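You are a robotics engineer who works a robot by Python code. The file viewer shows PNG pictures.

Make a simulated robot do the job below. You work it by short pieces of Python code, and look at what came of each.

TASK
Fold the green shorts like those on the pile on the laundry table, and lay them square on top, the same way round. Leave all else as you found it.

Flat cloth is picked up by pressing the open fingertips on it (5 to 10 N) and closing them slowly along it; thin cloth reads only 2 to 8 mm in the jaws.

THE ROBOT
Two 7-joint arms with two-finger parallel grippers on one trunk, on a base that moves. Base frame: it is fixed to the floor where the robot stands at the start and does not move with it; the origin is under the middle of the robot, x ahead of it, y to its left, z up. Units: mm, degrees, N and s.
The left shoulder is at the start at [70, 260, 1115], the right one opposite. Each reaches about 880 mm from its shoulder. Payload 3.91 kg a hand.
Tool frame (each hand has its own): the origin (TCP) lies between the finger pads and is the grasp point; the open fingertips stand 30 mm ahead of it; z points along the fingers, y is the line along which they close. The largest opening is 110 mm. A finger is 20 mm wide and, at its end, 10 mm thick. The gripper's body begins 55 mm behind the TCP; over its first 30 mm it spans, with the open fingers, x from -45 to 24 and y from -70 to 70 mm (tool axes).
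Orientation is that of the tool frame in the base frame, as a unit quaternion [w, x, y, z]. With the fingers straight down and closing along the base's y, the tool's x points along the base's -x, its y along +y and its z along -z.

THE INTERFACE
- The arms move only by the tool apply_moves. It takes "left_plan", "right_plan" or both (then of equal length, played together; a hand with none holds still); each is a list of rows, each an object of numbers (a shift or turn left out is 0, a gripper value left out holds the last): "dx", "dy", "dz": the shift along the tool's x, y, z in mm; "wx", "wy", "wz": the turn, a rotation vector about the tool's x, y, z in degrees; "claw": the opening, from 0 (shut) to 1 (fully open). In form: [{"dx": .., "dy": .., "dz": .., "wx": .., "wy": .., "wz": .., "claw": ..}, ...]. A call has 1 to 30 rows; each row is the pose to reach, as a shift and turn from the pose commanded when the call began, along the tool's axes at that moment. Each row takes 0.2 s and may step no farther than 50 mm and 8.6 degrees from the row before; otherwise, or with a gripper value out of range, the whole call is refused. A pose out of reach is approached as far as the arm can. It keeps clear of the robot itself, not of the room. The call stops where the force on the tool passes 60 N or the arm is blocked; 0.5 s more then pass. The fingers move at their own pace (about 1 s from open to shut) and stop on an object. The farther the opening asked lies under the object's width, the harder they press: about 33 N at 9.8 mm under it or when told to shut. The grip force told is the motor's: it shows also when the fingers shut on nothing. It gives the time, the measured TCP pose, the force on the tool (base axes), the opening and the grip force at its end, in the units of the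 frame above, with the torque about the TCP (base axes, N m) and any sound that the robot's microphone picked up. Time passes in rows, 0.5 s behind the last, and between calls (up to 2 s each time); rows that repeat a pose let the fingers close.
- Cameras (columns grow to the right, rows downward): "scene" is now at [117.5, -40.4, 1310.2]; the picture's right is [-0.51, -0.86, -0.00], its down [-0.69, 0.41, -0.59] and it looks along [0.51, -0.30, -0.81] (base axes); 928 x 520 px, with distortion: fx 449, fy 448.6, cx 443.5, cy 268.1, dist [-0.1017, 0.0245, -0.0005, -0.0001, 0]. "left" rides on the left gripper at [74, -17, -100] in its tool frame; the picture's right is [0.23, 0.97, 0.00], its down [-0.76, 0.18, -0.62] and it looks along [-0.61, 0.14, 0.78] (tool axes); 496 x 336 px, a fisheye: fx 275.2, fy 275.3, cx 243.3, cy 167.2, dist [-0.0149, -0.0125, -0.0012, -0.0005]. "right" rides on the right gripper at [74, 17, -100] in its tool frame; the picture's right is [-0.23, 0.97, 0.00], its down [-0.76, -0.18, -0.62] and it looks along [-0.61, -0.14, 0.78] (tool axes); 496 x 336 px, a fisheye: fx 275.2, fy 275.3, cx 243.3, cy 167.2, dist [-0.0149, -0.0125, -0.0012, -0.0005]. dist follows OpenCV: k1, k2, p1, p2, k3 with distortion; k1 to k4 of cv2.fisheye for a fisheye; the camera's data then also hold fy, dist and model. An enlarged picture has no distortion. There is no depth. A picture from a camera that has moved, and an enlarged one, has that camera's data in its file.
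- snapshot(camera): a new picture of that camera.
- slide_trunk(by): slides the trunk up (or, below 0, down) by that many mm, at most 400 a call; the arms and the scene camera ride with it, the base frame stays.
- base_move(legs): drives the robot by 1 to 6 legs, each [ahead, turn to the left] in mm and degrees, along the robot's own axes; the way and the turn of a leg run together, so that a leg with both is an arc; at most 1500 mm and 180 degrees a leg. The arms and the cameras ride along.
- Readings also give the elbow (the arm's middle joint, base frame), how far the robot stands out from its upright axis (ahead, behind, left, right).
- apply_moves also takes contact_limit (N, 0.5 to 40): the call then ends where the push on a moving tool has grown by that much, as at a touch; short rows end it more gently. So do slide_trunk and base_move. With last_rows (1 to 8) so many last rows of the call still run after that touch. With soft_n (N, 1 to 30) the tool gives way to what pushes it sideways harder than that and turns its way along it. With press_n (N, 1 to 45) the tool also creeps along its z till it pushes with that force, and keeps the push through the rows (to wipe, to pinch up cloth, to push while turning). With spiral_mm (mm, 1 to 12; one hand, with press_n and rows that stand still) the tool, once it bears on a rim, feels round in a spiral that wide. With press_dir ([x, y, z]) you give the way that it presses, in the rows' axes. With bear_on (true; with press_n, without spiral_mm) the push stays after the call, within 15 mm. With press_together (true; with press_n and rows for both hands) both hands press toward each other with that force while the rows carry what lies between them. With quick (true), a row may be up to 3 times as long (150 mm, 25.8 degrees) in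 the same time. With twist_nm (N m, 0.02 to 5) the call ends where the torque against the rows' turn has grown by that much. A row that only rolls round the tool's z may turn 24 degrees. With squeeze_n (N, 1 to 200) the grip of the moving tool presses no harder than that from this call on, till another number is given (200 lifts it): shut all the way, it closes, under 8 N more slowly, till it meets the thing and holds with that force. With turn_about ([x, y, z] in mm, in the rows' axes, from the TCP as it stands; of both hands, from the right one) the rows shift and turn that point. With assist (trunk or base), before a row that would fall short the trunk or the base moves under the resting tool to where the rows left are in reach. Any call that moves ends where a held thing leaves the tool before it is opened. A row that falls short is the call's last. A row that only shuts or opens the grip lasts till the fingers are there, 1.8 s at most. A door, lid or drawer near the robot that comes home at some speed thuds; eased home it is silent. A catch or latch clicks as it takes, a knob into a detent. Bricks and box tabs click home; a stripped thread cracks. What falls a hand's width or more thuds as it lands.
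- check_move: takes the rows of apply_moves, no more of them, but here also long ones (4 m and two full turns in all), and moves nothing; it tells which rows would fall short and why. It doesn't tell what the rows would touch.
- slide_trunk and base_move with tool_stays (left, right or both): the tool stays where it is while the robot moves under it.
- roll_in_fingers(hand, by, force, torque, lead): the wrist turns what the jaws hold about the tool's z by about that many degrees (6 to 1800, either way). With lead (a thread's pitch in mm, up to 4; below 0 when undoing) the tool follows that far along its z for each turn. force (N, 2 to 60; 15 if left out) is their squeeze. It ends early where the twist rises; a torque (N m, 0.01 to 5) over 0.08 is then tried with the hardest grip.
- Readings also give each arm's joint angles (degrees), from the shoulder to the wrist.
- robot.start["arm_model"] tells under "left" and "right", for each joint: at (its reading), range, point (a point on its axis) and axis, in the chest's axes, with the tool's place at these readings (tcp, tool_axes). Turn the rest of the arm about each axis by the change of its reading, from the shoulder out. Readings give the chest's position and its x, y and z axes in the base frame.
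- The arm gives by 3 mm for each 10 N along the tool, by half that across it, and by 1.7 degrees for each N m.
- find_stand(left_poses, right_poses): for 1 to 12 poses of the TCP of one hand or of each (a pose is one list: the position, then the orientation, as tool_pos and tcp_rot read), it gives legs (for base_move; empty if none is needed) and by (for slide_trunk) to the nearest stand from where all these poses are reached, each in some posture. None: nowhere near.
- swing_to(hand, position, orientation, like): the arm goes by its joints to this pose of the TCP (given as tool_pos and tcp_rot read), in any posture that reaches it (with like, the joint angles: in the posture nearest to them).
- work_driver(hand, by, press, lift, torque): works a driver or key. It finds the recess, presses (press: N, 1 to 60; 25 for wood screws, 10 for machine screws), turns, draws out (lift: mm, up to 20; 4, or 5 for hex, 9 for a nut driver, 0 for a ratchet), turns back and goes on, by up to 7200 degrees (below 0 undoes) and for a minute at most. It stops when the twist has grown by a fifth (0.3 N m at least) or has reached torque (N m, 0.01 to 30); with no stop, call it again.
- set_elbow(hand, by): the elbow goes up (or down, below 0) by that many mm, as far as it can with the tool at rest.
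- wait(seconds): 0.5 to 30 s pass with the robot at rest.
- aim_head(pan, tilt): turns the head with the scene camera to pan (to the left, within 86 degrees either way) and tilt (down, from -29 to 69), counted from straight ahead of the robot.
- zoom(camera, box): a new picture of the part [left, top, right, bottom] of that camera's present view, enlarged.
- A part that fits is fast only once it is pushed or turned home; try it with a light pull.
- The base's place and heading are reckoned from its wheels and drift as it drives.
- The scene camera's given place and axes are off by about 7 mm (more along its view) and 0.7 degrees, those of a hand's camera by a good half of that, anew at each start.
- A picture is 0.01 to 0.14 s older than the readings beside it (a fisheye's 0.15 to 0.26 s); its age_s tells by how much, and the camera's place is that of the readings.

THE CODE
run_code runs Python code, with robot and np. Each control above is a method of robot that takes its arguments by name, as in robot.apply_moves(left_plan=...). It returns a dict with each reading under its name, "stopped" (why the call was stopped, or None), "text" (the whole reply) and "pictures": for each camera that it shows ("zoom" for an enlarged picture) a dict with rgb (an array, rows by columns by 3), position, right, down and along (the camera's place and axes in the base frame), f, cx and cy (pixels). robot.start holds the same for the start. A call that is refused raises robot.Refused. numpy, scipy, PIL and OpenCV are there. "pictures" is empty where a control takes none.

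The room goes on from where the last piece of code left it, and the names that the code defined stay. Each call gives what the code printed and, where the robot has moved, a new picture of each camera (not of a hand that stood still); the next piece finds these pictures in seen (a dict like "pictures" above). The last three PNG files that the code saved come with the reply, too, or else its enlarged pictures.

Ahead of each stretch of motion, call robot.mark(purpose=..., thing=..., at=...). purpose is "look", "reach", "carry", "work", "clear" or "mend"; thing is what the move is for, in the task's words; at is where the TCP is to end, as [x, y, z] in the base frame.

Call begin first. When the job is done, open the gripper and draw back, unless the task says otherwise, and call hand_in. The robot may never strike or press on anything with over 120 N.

Request:
begin()

```text
The code runs in /workdir/runs/start0.
time: 0.0
left_tool_pos: [456.0, -34.8, 965.2]
left_tcp_rot: [0.0, 0.0, 1.0, -0.001]
left_contact_force: [0.0, -0.4, 0.3]
left_ft_torque: [0.02, -0.01, 0.0]
left_width: 110.1
left_gripper_force: 0.1
left_joint angles: [126.8, -7.5, -117.4, 98.2, -52.5, 31.7, -162.6]
left_elbow: [376.7, 183.8, 1324.7]
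right_tool_pos: [404.0, -487.3, 1022.0]
right_tcp_rot: [0.0, 0.0, 1.0, 0.001]
right_contact_force: [-0.3, 0.3, -0.5]
right_ft_torque: [-0.02, 0.0, -0.01]
right_width: 109.9
right_gripper_force: 0.1
right_joint angles: [-16.1, 131.8, 11.1, 115.1, -62.6, 31.6, 133.3]
right_elbow: [168.8, -539.6, 1351.7]
trunk travel left (down, up): [-625.0, 315.0]
robot x, y, heading: [0.5, -0.4, -0.1]
stands out: [506.0, 284.0, 324.0, 621.0]
chest position: [-0.5, 0.1, 1114.9]
chest axes: [[1.0, 0.0, -0.0001], [0.0, 1.0, 0.0002], [0.0001, -0.0002, 1.0]]
head pan, tilt: [-30.8, 53.6]
at 0 s; pictures: scene, right, left
```

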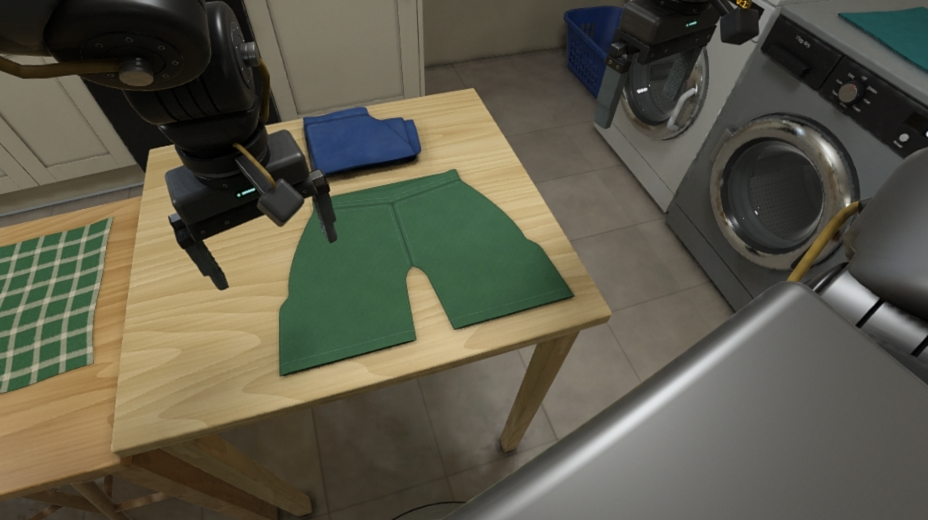

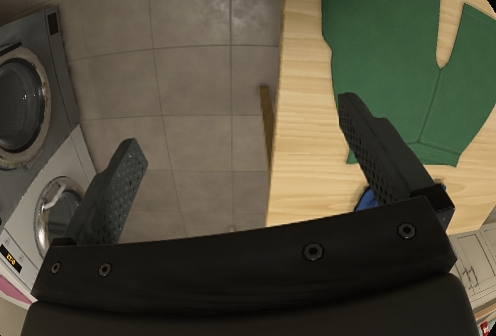

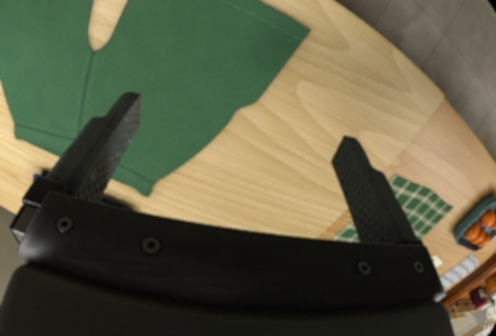

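```python
import numpy as np, cv2
from PIL import Image
print(robot.start.keys())
p=robot.start['pictures']['scene']
print({k:v for k,v in p.items() if k!='rgb'})
z=robot.zoom(camera='scene',box=[285,85,445,195])
print({k:v for k,v in z['pictures']['zoom'].items() if k!='rgb'}, z['pictures']['zoom']['rgb'].shape)
z2=robot.zoom(camera='scene',box=[255,150,600,390])
print(robot.start['arm_model'])
```

```text
dict_keys(['stopped', 'text', 'time', 'left_tool_pos', 'left_tcp_rot', 'left_contact_force', 'left_ft_torque', 'left_width', 'left_gripper_force', 'left_joint angles', 'left_elbow', 'right_tool_pos', 'right_tcp_rot', 'right_contact_force', 'right_ft_torque', 'right_width', 'right_gripper_force', 'right_joint angles', 'right_elbow', 'trunk travel left (down, up)', 'robot x, y, heading', 'stands out', 'chest position', 'chest axes', 'head pan, tilt', 'pictures', 'arm_model'])
{'position': array([ 117.5,  -40.4, 1310.2]), 'right': array([-5.121e-01, -8.589e-01, -1.000e-04]), 'down': array([-0.6915,  0.4124, -0.5931]), 'along': array([ 0.5095, -0.3037, -0.8051]), 'f': 449.0, 'cx': 443.5, 'cy': 268.1, 'fy': 448.6, 'dist': array([-1.017e-01,  2.450e-02, -5.000e-04, -1.000e-04,  0.000e+00]), 'model': 'radial', 'age_s': 0.025}
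{'position': array([ 117.5,  -40.4, 1310.2]), 'right': array([-5.121e-01, -8.589e-01, -1.000e-04]), 'down': array([-0.6915,  0.4124, -0.5931]), 'along': array([ 0.5095, -0.3037, -0.8051]), 'f': 2020.8, 'cx': 827.6, 'cy': 848.5, 'age_s': 0.025} (518, 928, 3)
{'left': {'at': [126.79, -7.54, -117.42, 98.16, -52.5, 31.72, -162.58], 'range': [[-66.0, 170.0], [-23.0, 147.0], [-147.0, 147.0], [2.0, 144.0], [-84.0, 84.0], [-115.0, 115.0], [-172.0, 172.0]], 'point': [[69.8, 188.1, 0.0], [69.8, 260.4, 0.0], [160.0, 245.5, 67.4], [375.9, 183.5, 211.1], [416.9, -22.2, 107.2], [455.7, -34.4, 41.2], [455.7, -34.4, -13.8]], 'axis': [[0.0, -1.0, 0.0002], [-0.599, 0.0002, 0.8008], [-0.7939, 0.1311, -0.5938], [0.5801, 0.4563, -0.6747], [-0.8117, 0.2546, -0.5256], [0.2991, 0.9542, 0.0003], [0.0001, -0.0003, 1.0]], 'slides': [False, False, False, False, False, False, False], 'tcp': [455.7, -34.3, -148.8], 'tool_axes': [[-1.0, -0.0003, 0.0001], [-0.0003, 1.0, 0.0003], [-0.0001, 0.0003, -1.0]]}, 'right': {'at': [-16.07, 131.81, 11.13, 115.1, -62.57, 31.57, 133.28], 'range': [[-66.0, 170.0], [-23.0, 147.0], [-147.0, 147.0], [2.0, 144.0], [-84.0, 84.0], [-115.0, 115.0], [-172.0, 172.0]], 'point': [[69.8, -187.5, 0.1], [69.8, -259.9, 0.1], [90.8, -344.5, 72.9], [170.1, -537.9, 238.5], [376.6, -456.7, 163.7], [404.4, -486.3, 97.6], [404.4, -486.3, 42.6]], 'axis': [[0.0, -1.0, 0.0002], [-0.9609, 0.0001, 0.2767], [0.1845, -0.7452, 0.6408], [0.0169, 0.6543, 0.756], [0.5839, -0.6202, 0.5238], [0.7282, 0.6854, -0.0001], [0.0001, -0.0003, -1.0]], 'slides': [False, False, False, False, False, False, False], 'tcp': [404.4, -486.3, -92.4], 'tool_axes': [[-1.0, 0.0003, -0.0001], [0.0003, 1.0, -0.0003], [0.0001, -0.0003, -1.0]]}}
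at 0 s; pictures: 002_zoom.png, 003_zoom.png
```

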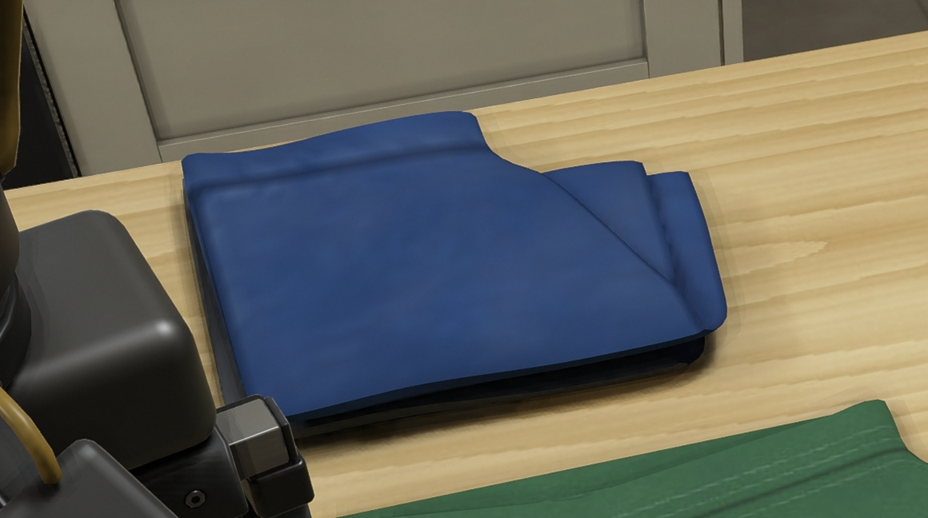

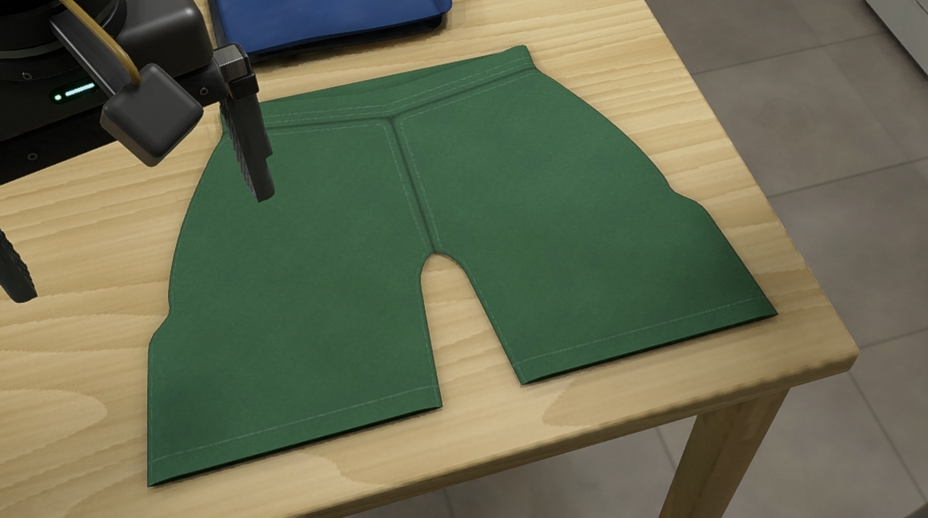

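```python
z3=robot.zoom(camera='scene',box=[365,100,435,170])
z4=robot.zoom(camera='scene',box=[295,105,365,185])
z5=robot.zoom(camera='scene',box=[310,135,430,185])
```

```text
at 0 s; pictures: 004_zoom.png, 005_zoom.png, 006_zoom.png
```

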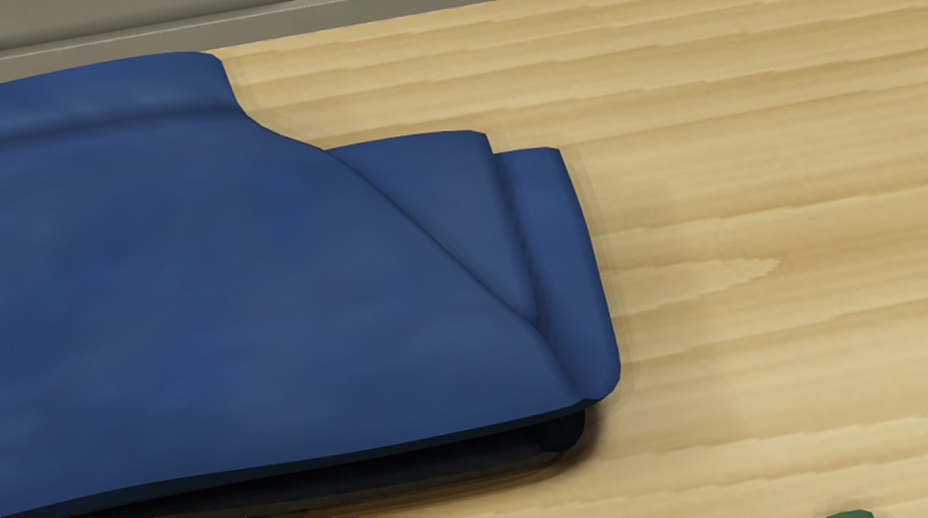

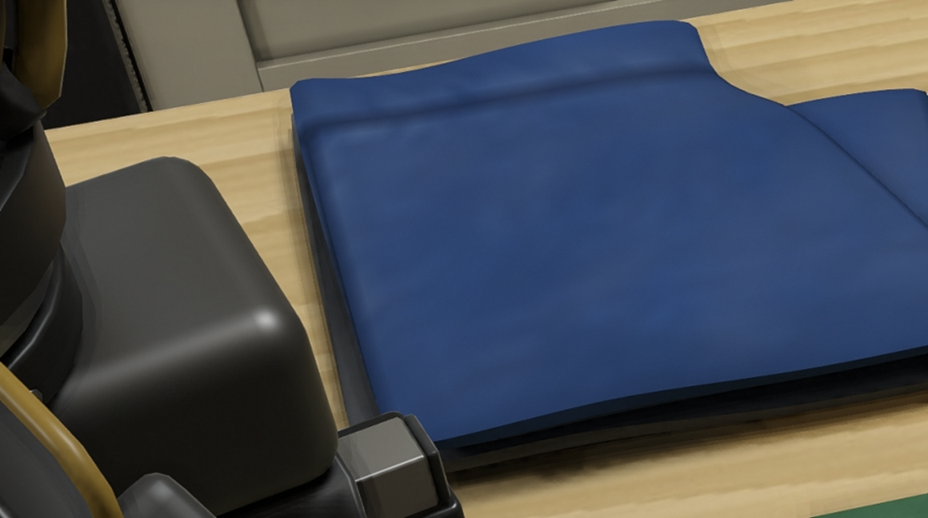

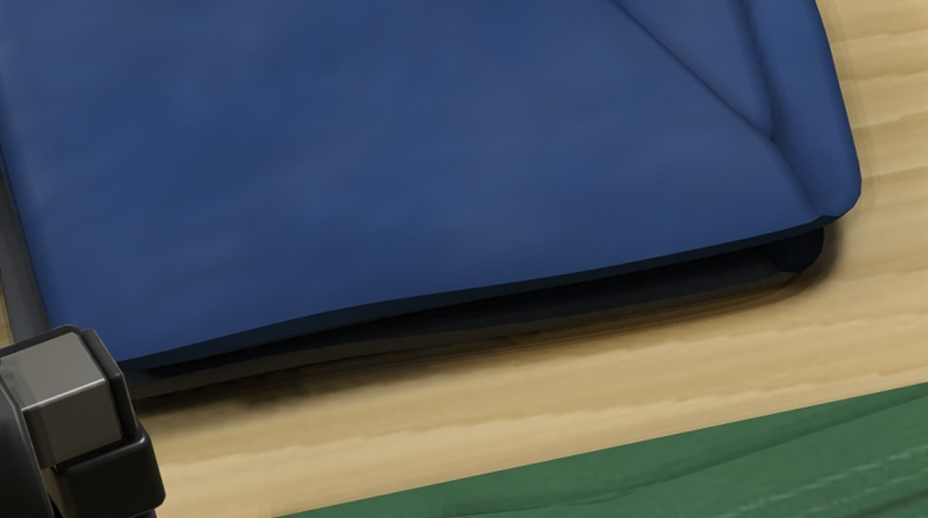

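```python
def ray(p,u,v):
    K=np.array([[p['f'],0,p['cx']],[0,p.get('fy',p['f']),p['cy']],[0,0,1.]])
    pt=np.array([[[u,v]]],float)
    if 'dist' in p and p.get('model')=='radial':
        x,y=cv2.undistortPointsIter(pt,K,np.array(p['dist']),None,None,(3,100,1e-9))[0,0]
    elif 'dist' in p:
        x,y=cv2.fisheye.undistortPoints(pt,K,np.array(p['dist'])[:4].reshape(4,1))[0,0]
    else:
        x,y=(u-p['cx'])/p['f'],(v-p['cy'])/p['f']
    d=x*np.array(p['right'])+y*np.array(p['down'])+np.array(p['along'])
    return np.array(p['position'],float),d/np.linalg.norm(d)
def onz(p,u,v,z):
    o,d=ray(p,u,v); return o+d*(z-o[2])/d[2]
def tri(obs):
    A=np.zeros((3,3));b=np.zeros(3);rs=[]
    for p,u,v in obs:
        o,d=ray(p,u,v);M=np.eye(3)-np.outer(d,d);A+=M;b+=M@o;rs.append((o,M))
    X=np.linalg.solve(A,b)
    return X,[round(float(np.linalg.norm(M@(X-o))),1) for o,M in rs]
def proj(p,X):
    X=np.atleast_2d(np.array(X,float))-np.array(p['position'])
    C=np.stack([X@np.array(p['right']),X@np.array(p['down']),X@np.array(p['along'])],1)
    K=np.array([[p['f'],0,p['cx']],[0,p.get('fy',p['f']),p['cy']],[0,0,1.]])
    if 'dist' in p and p.get('model')=='radial':
        uv=cv2.projectPoints(C.reshape(-1,1,3),np.zeros(3),np.zeros(3),K,np.array(p['dist']))[0][:,0]
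    elif 'dist' in p:
        r=np.hypot(C[:,0],C[:,1]);th=np.arctan2(r,C[:,2]);k=p['dist']
        td=th*(1+k[0]*th**2+k[1]*th**4+k[2]*th**6+k[3]*th**8)
        uv=np.stack([K[0,0]*td*C[:,0]/np.maximum(r,1e-9)+K[0,2],K[1,1]*td*C[:,1]/np.maximum(r,1e-9)+K[1,2]],1)
    else:
        uv=np.stack([p['f']*C[:,0]/C[:,2]+p['cx'],p['f']*C[:,1]/C[:,2]+p['cy']],1)
    uv[C[:,2]<=0]=-1e4
    return uv
def ortho(p,z,x0,x1,y0,y1,s=1.2,grid=50):
    # picture up = +x, picture left = +y
    xs=np.arange(x1,x0,-1/s);ys=np.arange(y1,y0,-1/s)
    Y,X=np.meshgrid(ys,xs)
    uv=proj(p,np.stack([X.ravel(),Y.ravel(),np.full(X.size,z)],1)).reshape(X.shape+(2,)).astype(np.float32)
    im=cv2.remap(np.ascontiguousarray(p['rgb']),uv[...,0],uv[...,1],cv2.INTER_LINEAR)
    if grid:
        ov=im.copy()
        for x in range(int(np.ceil(x0/grid))*grid,int(x1),grid):
            r=int(round((x1-x)*s));cv2.line(ov,(0,r),(im.shape[1],r),(255,255,255),1);cv2.putText(im,str(x),(2,r-2),0,0.4,(255,0,0),1);cv2.putText(ov,str(x),(2,r-2),0,0.4,(255,0,0),1)
        for y in range(int(np.ceil(y0/grid))*grid,int(y1),grid):
            c=int(round((y1-y)*s));cv2.line(ov,(c,0),(c,im.shape[0]),(255,255,255),1);cv2.putText(im,str(y),(c+2,12),0,0.4,(255,0,0),1);cv2.putText(ov,str(y),(c+2,12),0,0.4,(255,0,0),1)
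        im=cv2.addWeighted(im,0.75,ov,0.25,0)
    return im
S=robot.start['pictures']
Z2=z2['pictures']['zoom']
print(S['left'].get('model'))
print('crotch',tri([(Z2,436,253),(S['left'],94,51),(S['right'],443,68)]))
print('Lhem out',tri([(Z2,148,487),(S['left'],311,30)]))
print('R waist',tri([(Z2,526,45),(S['right'],347,163)]))
print('seam waist',tri([(Z2,391,120),(S['right'],420,142),(S['left'],79,137)]))
print('L hem in',tri([(Z2,442,406),(S['right'],466,4)]))
Image.fromarray(S['left']['rgb']).resize((1488,1008),Image.BICUBIC).save('l.png')
Image.fromarray(S['right']['rgb']).resize((1488,1008),Image.BICUBIC).save('r.png')
```

```text
fisheye
crotch (array([ 472.89605929, -199.88976298,  789.62826317]), [2.1, 2.5, 0.9])
Lhem out (array([412.21267297,  25.37049902, 782.16780948]), [0.9, 0.9])
R waist (array([ 620.57161611, -366.11162429,  787.10924793]), [0.5, 0.5])
seam waist (array([ 600.20433348, -230.86619616,  789.35085473]), [0.7, 2.4, 2.0])
L hem in (array([ 367.23892916, -147.82369526,  788.74939793]), [0.6, 0.6])
at 0 s; pictures: l.png, r.png
```

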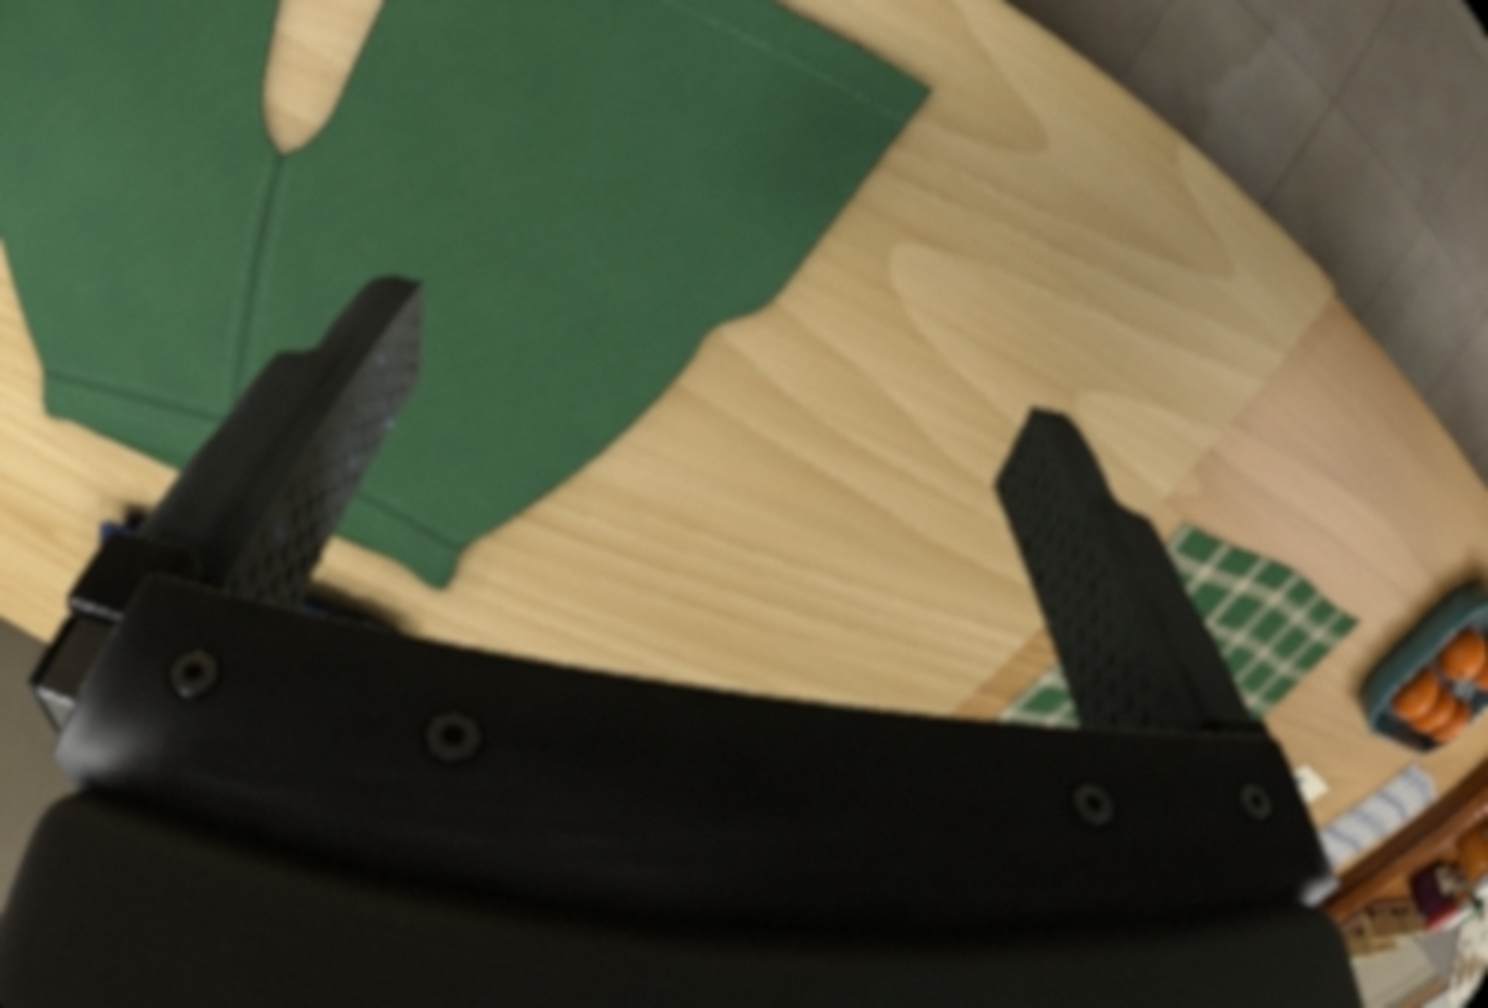

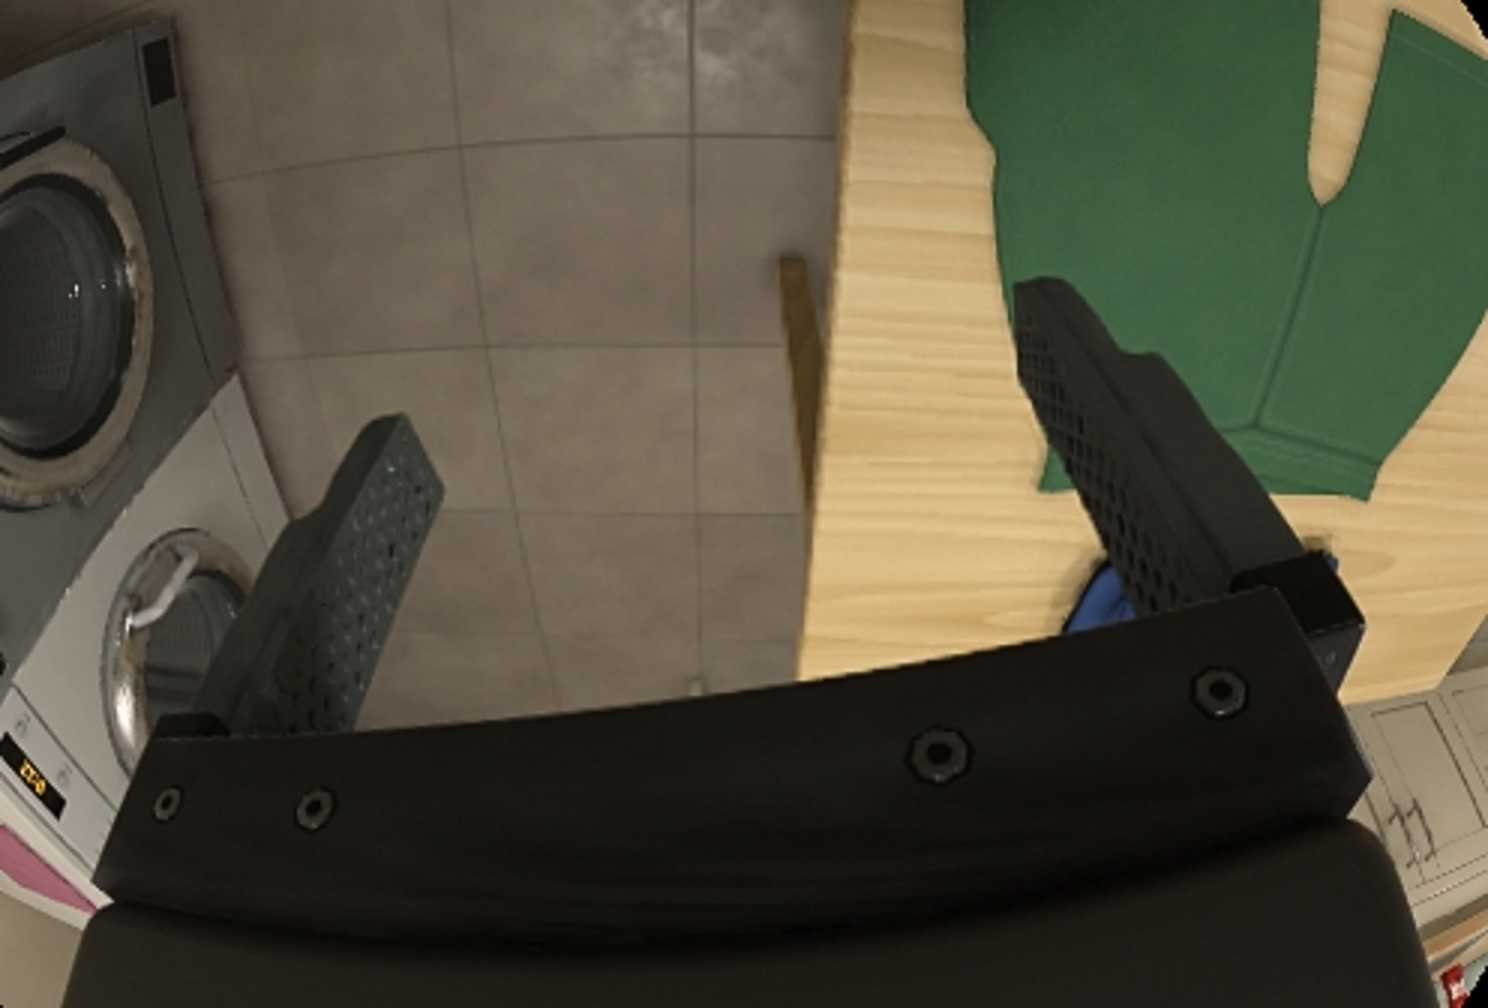

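```python
zz=robot.zoom(camera='scene',box=[230,70,640,400])['pictures']['zoom']
Image.fromarray(ortho(zz,787,200,950,-560,150,s=1.4)).save('o1.png')
Z1=z['pictures']['zoom']
Image.fromarray(ortho(Z1,815,600,900,-380,-50,s=3)).save('o2.png')
Image.fromarray(ortho(S['right'],787,200,950,-560,150,s=1.4)).save('o3.png')
```

```text
at 0 s; pictures: o1.png, o2.png, o3.png
```

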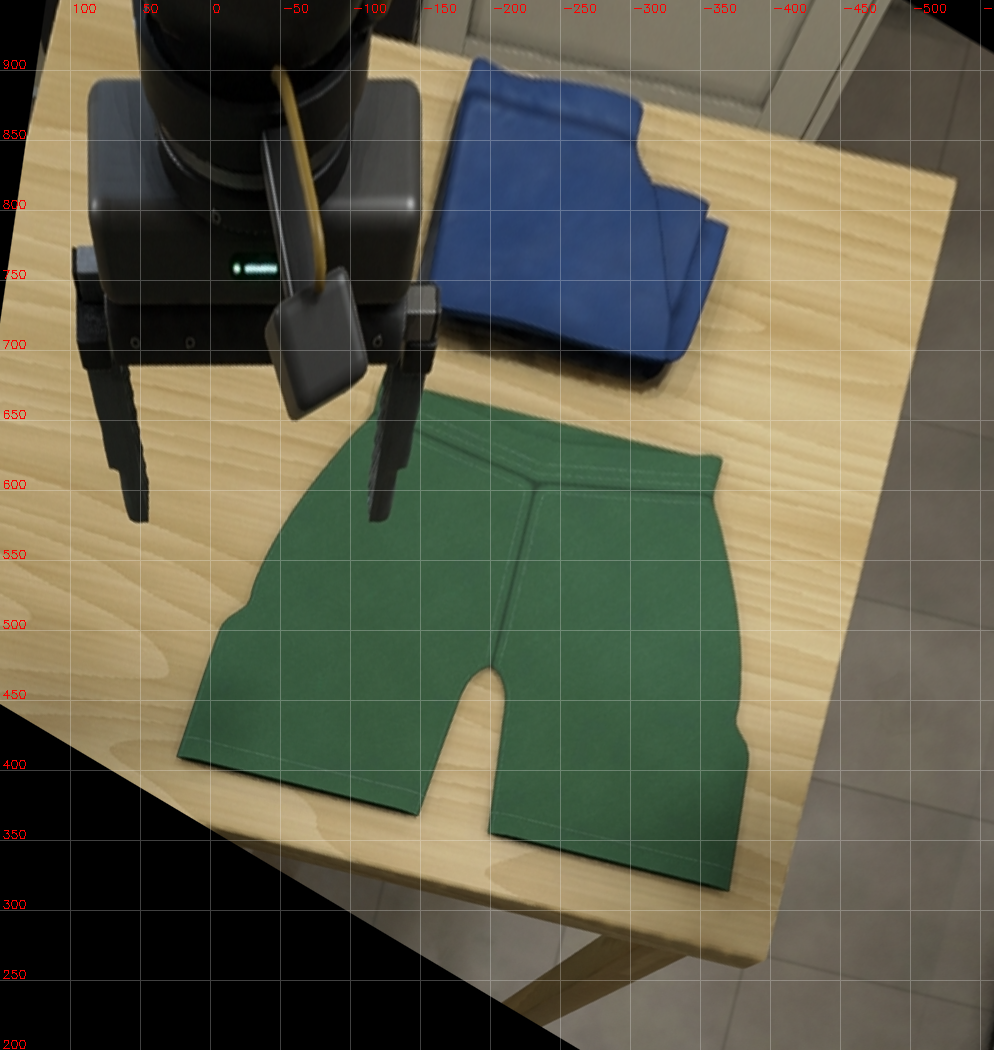

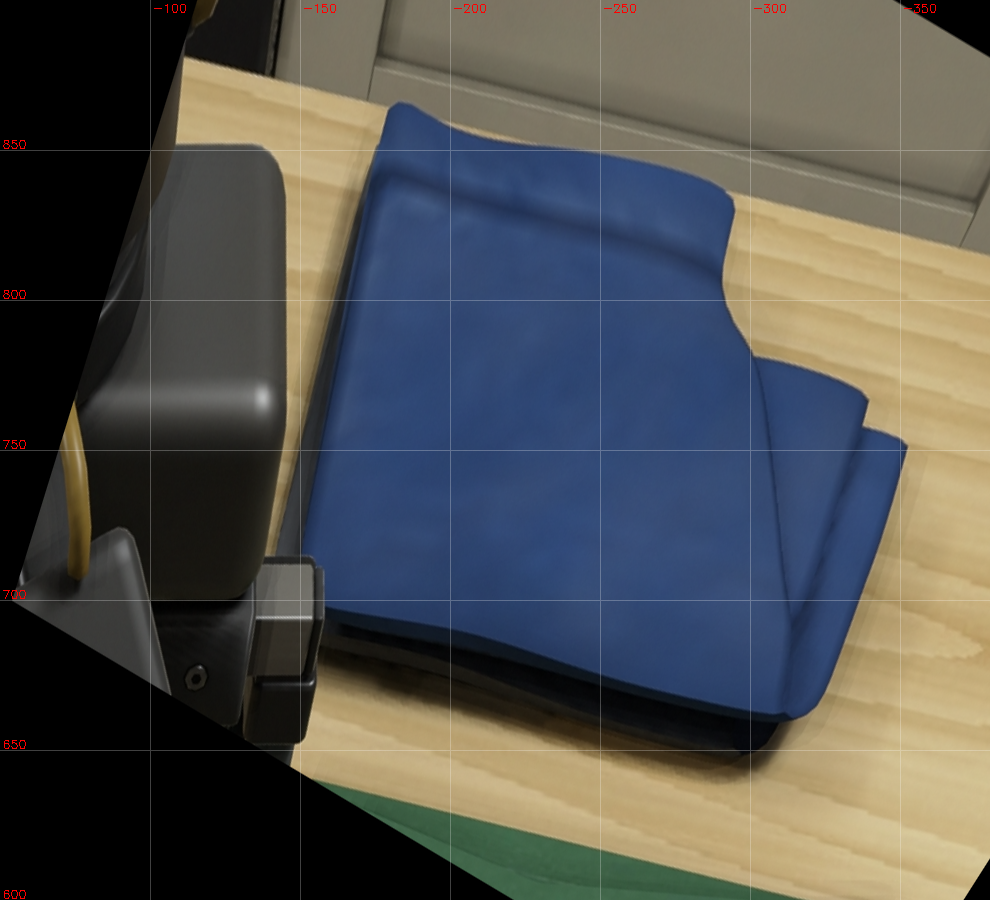

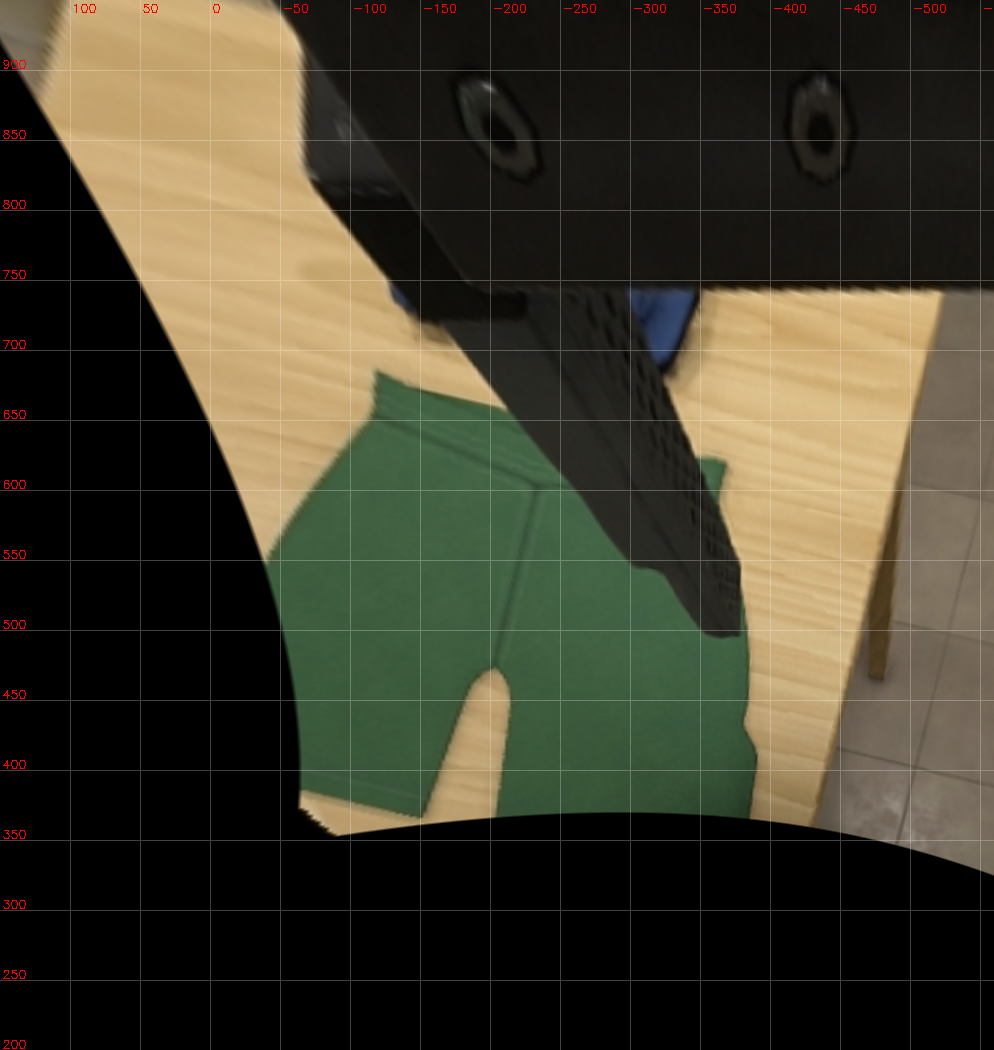

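```python
a1=robot.zoom(camera='scene',box=[265,320,365,390])['pictures']['zoom']
a2=robot.zoom(camera='scene',box=[375,160,475,220])['pictures']['zoom']
a3=robot.zoom(camera='scene',box=[390,280,490,350])['pictures']['zoom']
```

```text
at 0 s; pictures: 008_zoom.png, 009_zoom.png, 010_zoom.png
```

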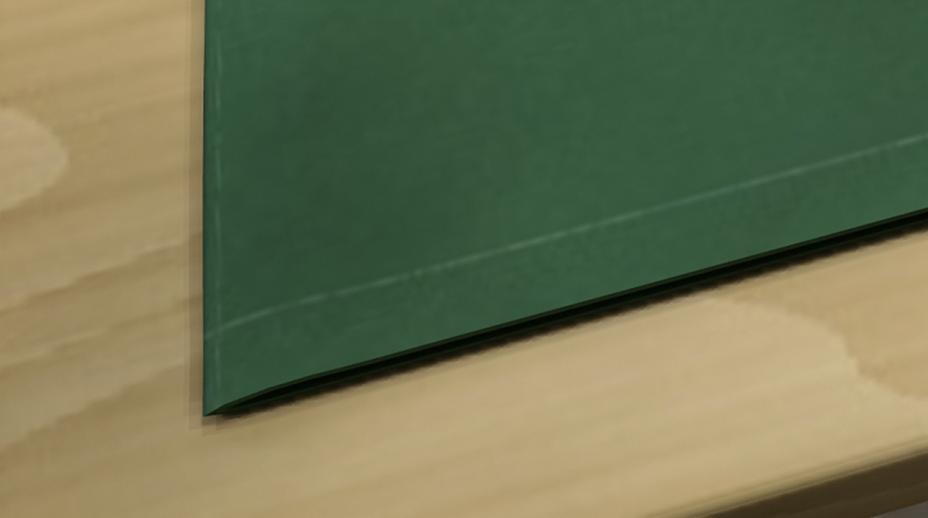

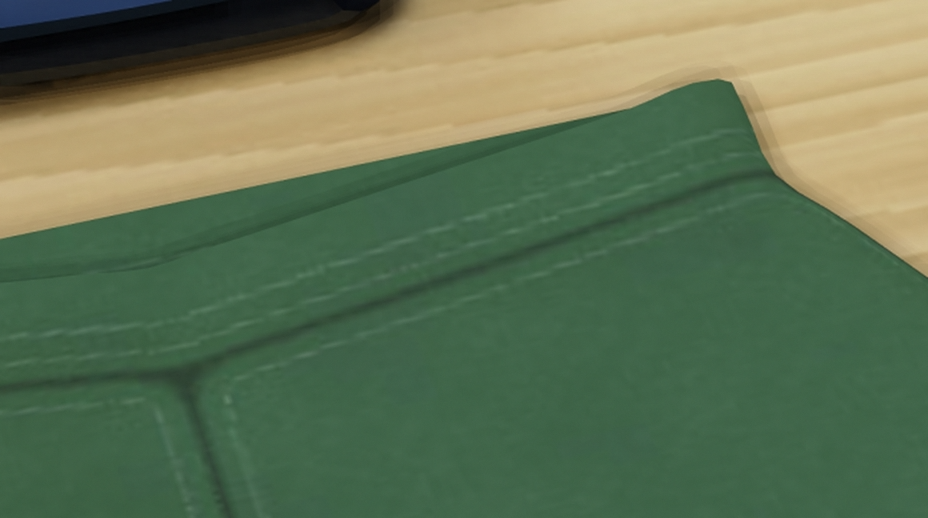

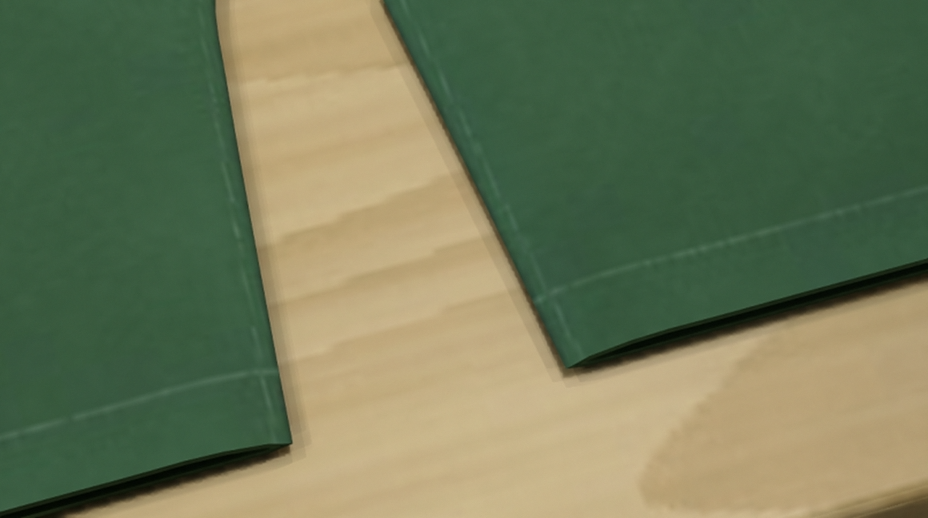

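```python
from scipy.spatial.transform import Rotation as Rot
b1=robot.zoom(camera='scene',box=[250,350,600,520])['pictures']['zoom']
b2=robot.zoom(camera='scene',box=[0,330,340,520])['pictures']['zoom']
TH=np.radians(-13.7)
U=np.array([np.cos(TH),np.sin(TH),0]);V=np.array([-np.sin(TH),np.cos(TH),0]);W=np.array([0,0,1.])
def B(u,v,z): return u*U+v*V+z*W
def uv(X): return np.array([np.dot(X,U),np.dot(X,V),X[2]])
def q2R(q): return Rot.from_quat([q[1],q[2],q[3],q[0]]).as_matrix()
def R2q(R):
    q=Rot.from_matrix(R).as_quat(); return [float(q[3]),float(q[0]),float(q[1]),float(q[2])]
R0=np.stack([-U,V,-W],1)
def ori(yaw=0,fwd=0,side=0):
    # yaw about vertical; fwd: fingers tip toward +u ; side: fingers tip toward +v
    return Rot.from_rotvec(np.radians(side)*U).as_matrix()@Rot.from_rotvec(-np.radians(fwd)*V).as_matrix()@Rot.from_rotvec(np.radians(yaw)*W).as_matrix()@R0
def pose(u,v,z,**k): return [float(x) for x in B(u,v,z)]+R2q(ori(**k))
print(ori(fwd=30)[:,2]@U, ori(side=30)[:,2]@V)
S0=S['scene']
for n,(u_,v_) in dict(nearL=(112,452),nearR=(611,316),farR=(473,88),farL=(149,149)).items(): print(n,uv(onz(S0,u_,v_,785)).round())
print('legR foot',uv(onz(S0,508,450,0)).round(),'legL foot',uv(onz(S0,303,512,0)).round())
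for name,L,Rr in [('fold1',[pose(675,35,815),pose(675,-195,815)],[pose(420,105,815),pose(420,-270,815)]),
                 ('fold1b',[pose(420,105,815),pose(420,-270,815)],[pose(675,35,815),pose(675,-195,815)]),
                 ('pile',[pose(720,10,850),pose(880,10,1000)],[pose(720,-150,850),pose(880,-150,1000)])]:
    r=robot.find_stand(left_poses=L,right_poses=Rr); print(name,r['text'])
```

```text
0.49999999999999994 0.49999999999999994
nearL [351. 327. 785.]
nearR [ 348. -320.  785.]
farR [ 927. -324.  785.]
farL [932. 332. 785.]
legR foot [ 380. -281.    0.] legL foot [384. 300.   0.]
fold1 legs: None
by: None
fold1b legs: None
by: None
pile legs: None
by: None
at 0 s; pictures: scene, 011_zoom.png, 012_zoom.png
```

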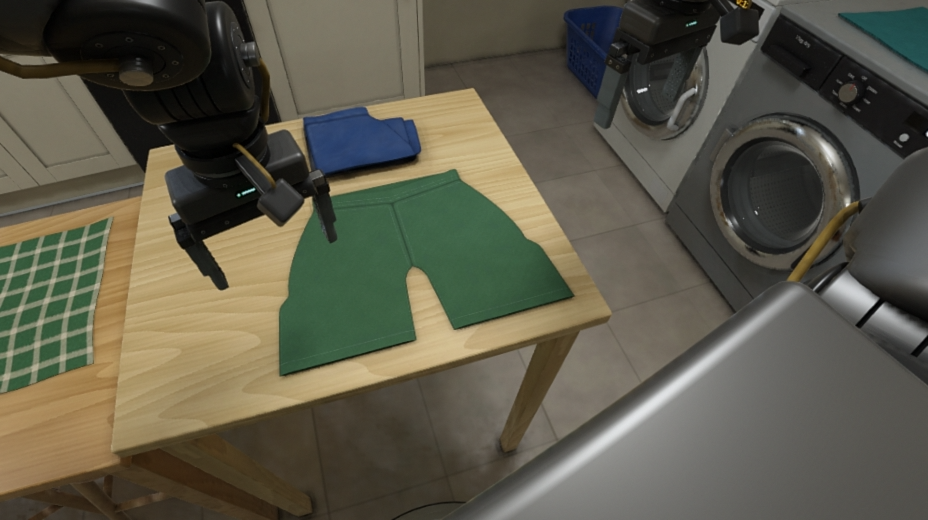

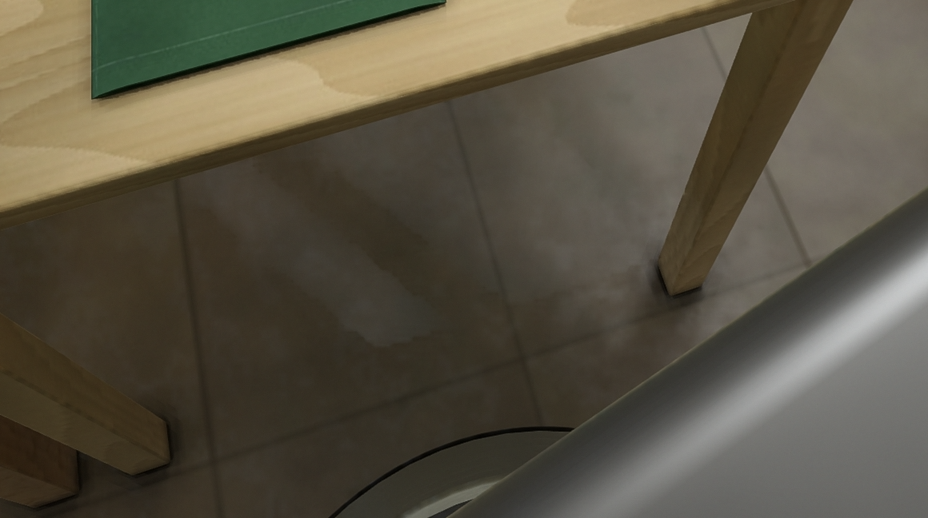

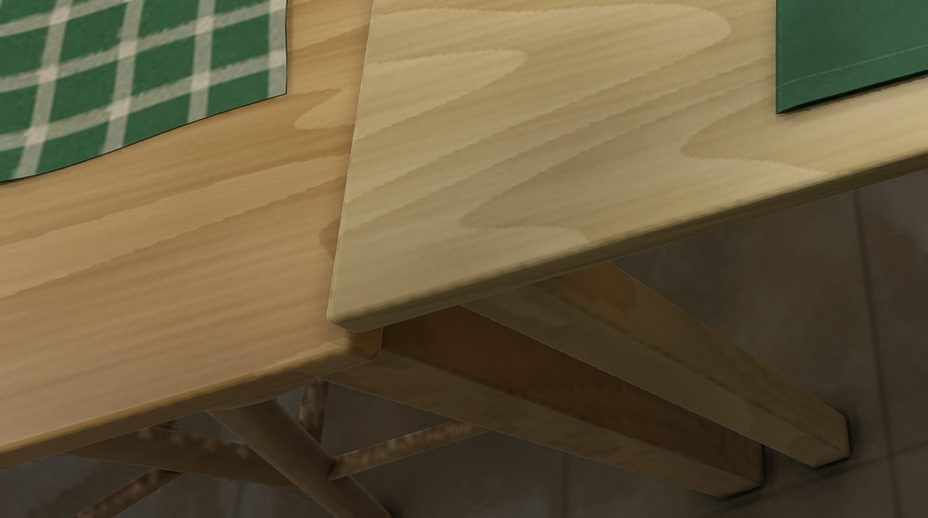

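```python
def fs(L=None,Rr=None):
    k={}
    if L:k['left_poses']=L
    if Rr:k['right_poses']=Rr
    r=robot.find_stand(**k); return r.get('legs'),r.get('by')
for u_,v_,z_ in [(420,105,815),(420,-270,815),(675,35,815),(675,-195,815),(720,10,850),(720,-150,850),(880,10,1000)]:
    for f in (0,25,45):
        print((u_,v_,z_),f,'L',fs(L=[pose(u_,v_,z_,fwd=f)]),'R',fs(Rr=[pose(u_,v_,z_,fwd=f)]))
```

```text
(420, 105, 815) 0 L ([], 0.0) R ([], 200.0)
(420, 105, 815) 25 L ([], 0.0) R ([], 100.0)
(420, 105, 815) 45 L ([], 0.0) R ([], 100.0)
(420, -270, 815) 0 L ([[0.0, -90.0], [225.0, 0.0], [0.0, 90.0]], 0.0) R ([], 0.0)
(420, -270, 815) 25 L ([[0.0, 71.6], [-237.2, 0.0], [0.0, -71.6]], 0.0) R ([], 100.0)
(420, -270, 815) 45 L ([[0.0, -30.0]], 0.0) R ([], 100.0)
(675, 35, 815) 0 L ([[0.0, -26.6], [167.7, 0.0], [0.0, 26.6]], 0.0) R ([[75.0, 0.0]], 0.0)
(675, 35, 815) 25 L ([[0.0, -45.0], [106.1, 0.0], [0.0, 45.0]], 0.0) R ([], 0.0)
(675, 35, 815) 45 L ([[75.0, 0.0]], 0.0) R ([], 0.0)
(675, -195, 815) 0 L ([[0.0, -26.6], [167.7, 0.0], [0.0, -3.4]], 0.0) R ([], 0.0)
(675, -195, 815) 25 L ([[0.0, -45.0], [106.1, 0.0], [0.0, 15.0]], 0.0) R ([], 0.0)
(675, -195, 815) 45 L ([[0.0, -45.0], [106.1, 0.0], [0.0, 30.0]], -100.0) R ([], 0.0)
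(720, 10, 850) 0 L ([[0.0, -26.6], [167.7, 0.0], [0.0, 11.6]], 0.0) R ([[150.0, 0.0]], 0.0)
(720, 10, 850) 25 L ([[0.0, -26.6], [167.7, 0.0], [0.0, 26.6]], 0.0) R ([[75.0, 0.0]], 0.0)
(720, 10, 850) 45 L ([[0.0, -45.0], [106.1, 0.0], [0.0, 45.0]], 0.0) R ([], 0.0)
(720, -150, 850) 0 L ([[0.0, -26.6], [167.7, 0.0], [0.0, -3.4]], 0.0) R ([[75.0, 0.0]], 0.0)
(720, -150, 850) 25 L ([[0.0, -26.6], [167.7, 0.0], [0.0, 11.6]], 0.0) R ([], 0.0)
(720, -150, 850) 45 L ([[0.0, -45.0], [106.1, 0.0], [0.0, 30.0]], -100.0) R ([], 0.0)
(880, 10, 1000) 0 L ([[150.0, 0.0], [0.0, -60.0]], 0.0) R ([[150.0, 0.0], [0.0, 30.0]], 0.0)
(880, 10, 1000) 25 L ([[0.0, -26.6], [167.7, 0.0], [0.0, -3.4]], 0.0) R ([[150.0, 0.0], [0.0, 15.0]], 0.0)
(880, 10, 1000) 45 L ([[0.0, -26.6], [167.7, 0.0], [0.0, 11.6]], 0.0) R ([[150.0, 0.0]], 0.0)
at 0 s; pictures: scene
```

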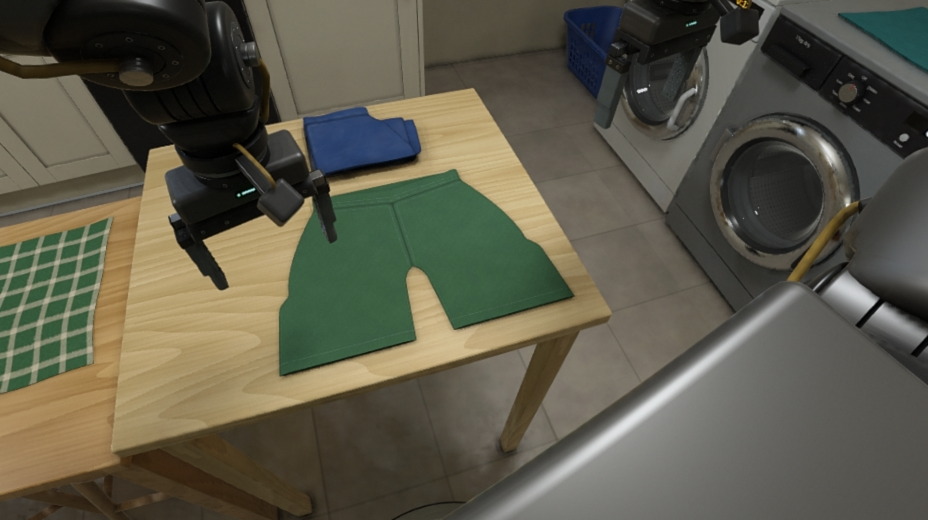

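```python
pts=[(333,515),(365,488),(400,465),(435,449),(470,438),(505,430),(540,427),(575,429)]
for zc in (0,100,200,300,400):
    P=np.array([onz(b1,a,b,zc)[:2] for a,b in pts])
    A=np.c_[2*P,np.ones(len(P))];s=np.linalg.lstsq(A,(P**2).sum(1),rcond=None)[0]
    print(zc,P[[0,3,-1]].round().tolist(),'c',s[:2].round(),'r',np.sqrt(s[2]+s[0]**2+s[1]**2).round())
for n,(a,b) in dict(R1=(659,268),R2=(669,295),R3=(702,288),L1=(168,422),L2=(171,463),L3=(135,475)).items(): print(n,uv(onz(b1,a,b,0)).round())
AM=robot.start['arm_model']
def fk(hand,q):
    m=AM[hand];R=np.eye(3);t=np.zeros(3);pts=[];axs=[]
    for i in range(7):
        a=np.array(m['axis'][i]);a=a/np.linalg.norm(a);p=np.array(m['point'][i])
        pts.append(R@p+t);axs.append(R@a)
        Ri=Rot.from_rotvec(a*np.radians(q[i]-m['at'][i])).as_matrix()
        t=R@(p-Ri@p)+t;R=R@Ri
    return R@np.array(m['tcp'])+t,R@np.array(m['tool_axes']).T,np.array(pts),np.array(axs)
for h in ('left','right'):
    print(h,fk(h,[0]*7)[2].round().tolist(),fk(h,[0]*7)[3].round(2).tolist(),fk(h,[0]*7)[0].round())
```

```text
0 [[306.0, 56.0], [305.0, -58.0], [247.0, -190.0]] c [-14.   3.] r 324.0
100 [[291.0, 49.0], [290.0, -57.0], [237.0, -179.0]] c [-4. -1.] r 299.0
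200 [[277.0, 41.0], [276.0, -55.0], [227.0, -167.0]] c [ 6. -4.] r 275.0
300 [[262.0, 34.0], [262.0, -54.0], [217.0, -156.0]] c [16. -7.] r 250.0
400 [[248.0, 27.0], [247.0, -53.0], [207.0, -144.0]] c [ 26. -10.] r 225.0
R1 [ 408. -267.    0.]
R2 [ 378. -267.   -0.]
R3 [ 374. -304.    0.]
L1 [414. 273.   0.]
L2 [376. 274.   0.]
L3 [376. 310.   0.]
left [[70.0, 188.0, 0.0], [70.0, 260.0, -0.0], [70.0, 260.0, -114.0], [101.0, 260.0, -378.0], [70.0, 260.0, -610.0], [70.0, 260.0, -688.0], [70.0, 260.0, -743.0]] [[0.0, -1.0, 0.0], [1.0, 0.0, 0.0], [-0.0, 0.0, 1.0], [0.0, -1.0, 0.0], [1.0, 0.0, -0.0], [0.0, -1.0, 0.0], [0.0, 0.0, 1.0]] [  70.  260. -878.]
right [[70.0, -188.0, 0.0], [70.0, -260.0, 0.0], [70.0, -260.0, -113.0], [101.0, -260.0, -378.0], [70.0, -260.0, -610.0], [70.0, -260.0, -688.0], [70.0, -260.0, -743.0]] [[0.0, -1.0, 0.0], [-1.0, 0.0, -0.0], [0.0, -0.0, -1.0], [-0.0, -1.0, 0.0], [-1.0, -0.0, -0.0], [-0.0, -1.0, 0.0], [0.0, -0.0, -1.0]] [  70. -260. -878.]
at 0 s; pictures: none, as the robot has not moved
```

```python
last=robot.start
CUR={h:(np.array(last[h+'_tool_pos'],float),q2R(last[h+'_tcp_rot'])) for h in('left','right')}
def rows_from(cur,tg):
    p0,R0_=cur;out=[]
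    for t in tg:
        p,R=t[0],t[1]
        d=R0_.T@(np.array(p)-p0);w=np.degrees(Rot.from_matrix(R0_.T@R).as_rotvec())
        r=dict(dx=float(d[0]),dy=float(d[1]),dz=float(d[2]),wx=float(w[0]),wy=float(w[1]),wz=float(w[2]))
        if len(t)>2 and t[2] is not None: r['claw']=float(t[2])
        out.append(r)
    return out
def virt(stand,p,R):
    su,sv,hd,dz=stand
    Rz=Rot.from_rotvec([0,0,-(TH+np.radians(hd))]).as_matrix()
    return Rz@(p-B(su,sv,dz)),Rz@R
def fold_path(u,v0,v1,h,n=6,t0=0,t1=35,fwd=0,yaw=0):
    out=[(B(u,v0,880),ori(yaw=yaw,fwd=fwd,side=t0)),(B(u,v0,815),ori(yaw=yaw,fwd=fwd,side=t0))]
    for i in range(1,n+1):
        a=np.pi*i/n
        out.append((B(u,(v0+v1)/2+(v0-v1)/2*np.cos(a),815+h*np.sin(a)),ori(yaw=yaw,fwd=fwd,side=t0+(t1-t0)*i/n)))
    return out
def vcheck(stand,L=None,Rr=None):
    k={}
    if L:k['left_plan']=rows_from(CUR['left'],[virt(stand,*x[:2]) for x in L])
    if Rr:k['right_plan']=rows_from(CUR['right'],[virt(stand,*x[:2]) for x in Rr])
    return robot.check_move(**k)
st=(160,-30,-7,0)
r=vcheck(st,fold_path(670,30,-195,100),fold_path(420,100,-265,160));print(r.keys());print(r['text'])
r=vcheck(st,fold_path(420,100,-265,160),fold_path(670,30,-195,100));print(r['text'])
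```

```text
dict_keys(['stopped', 'text', 'left hand would fall short', 'right hand would fall short', 'pictures'])
left hand would fall short: row 6, 7, 8 (row 6: the arm would meet the robot's body; short by 52.0 mm and 5.0 degrees; no clear posture reaches the last pose from here; with assist the robot looks for a place from which the rows are in reach)
right hand would fall short: row 1, 2, 3, 4, 5, 6, 7, 8 (row 1: joint 2, 7 at its end (1 is at the shoulder); short by 501.0 mm and 5.0 degrees; the last pose is in reach with the trunk moved by 50.0 mm; with assist the robot looks for a place from which the rows are in reach)
left hand would fall short: row 1, 2, 3, 4, 5, 6, 7, 8 (row 1: joint 4 at its end (1 is at the shoulder); short by 88.0 mm and 2.0 degrees; no clear posture reaches the last pose from here; with assist the robot looks for a place from which the rows are in reach)
right hand would fall short: row 1, 2, 3, 4, 5, 6, 7, 8 (row 1: joint 1, 5, 7 at its end (1 is at the shoulder); short by 376.0 mm and 4.0 degrees; another posture of the arm reaches the last pose; with assist the robot looks for a place from which the rows are in reach)
at 0 s; pictures: scene
```

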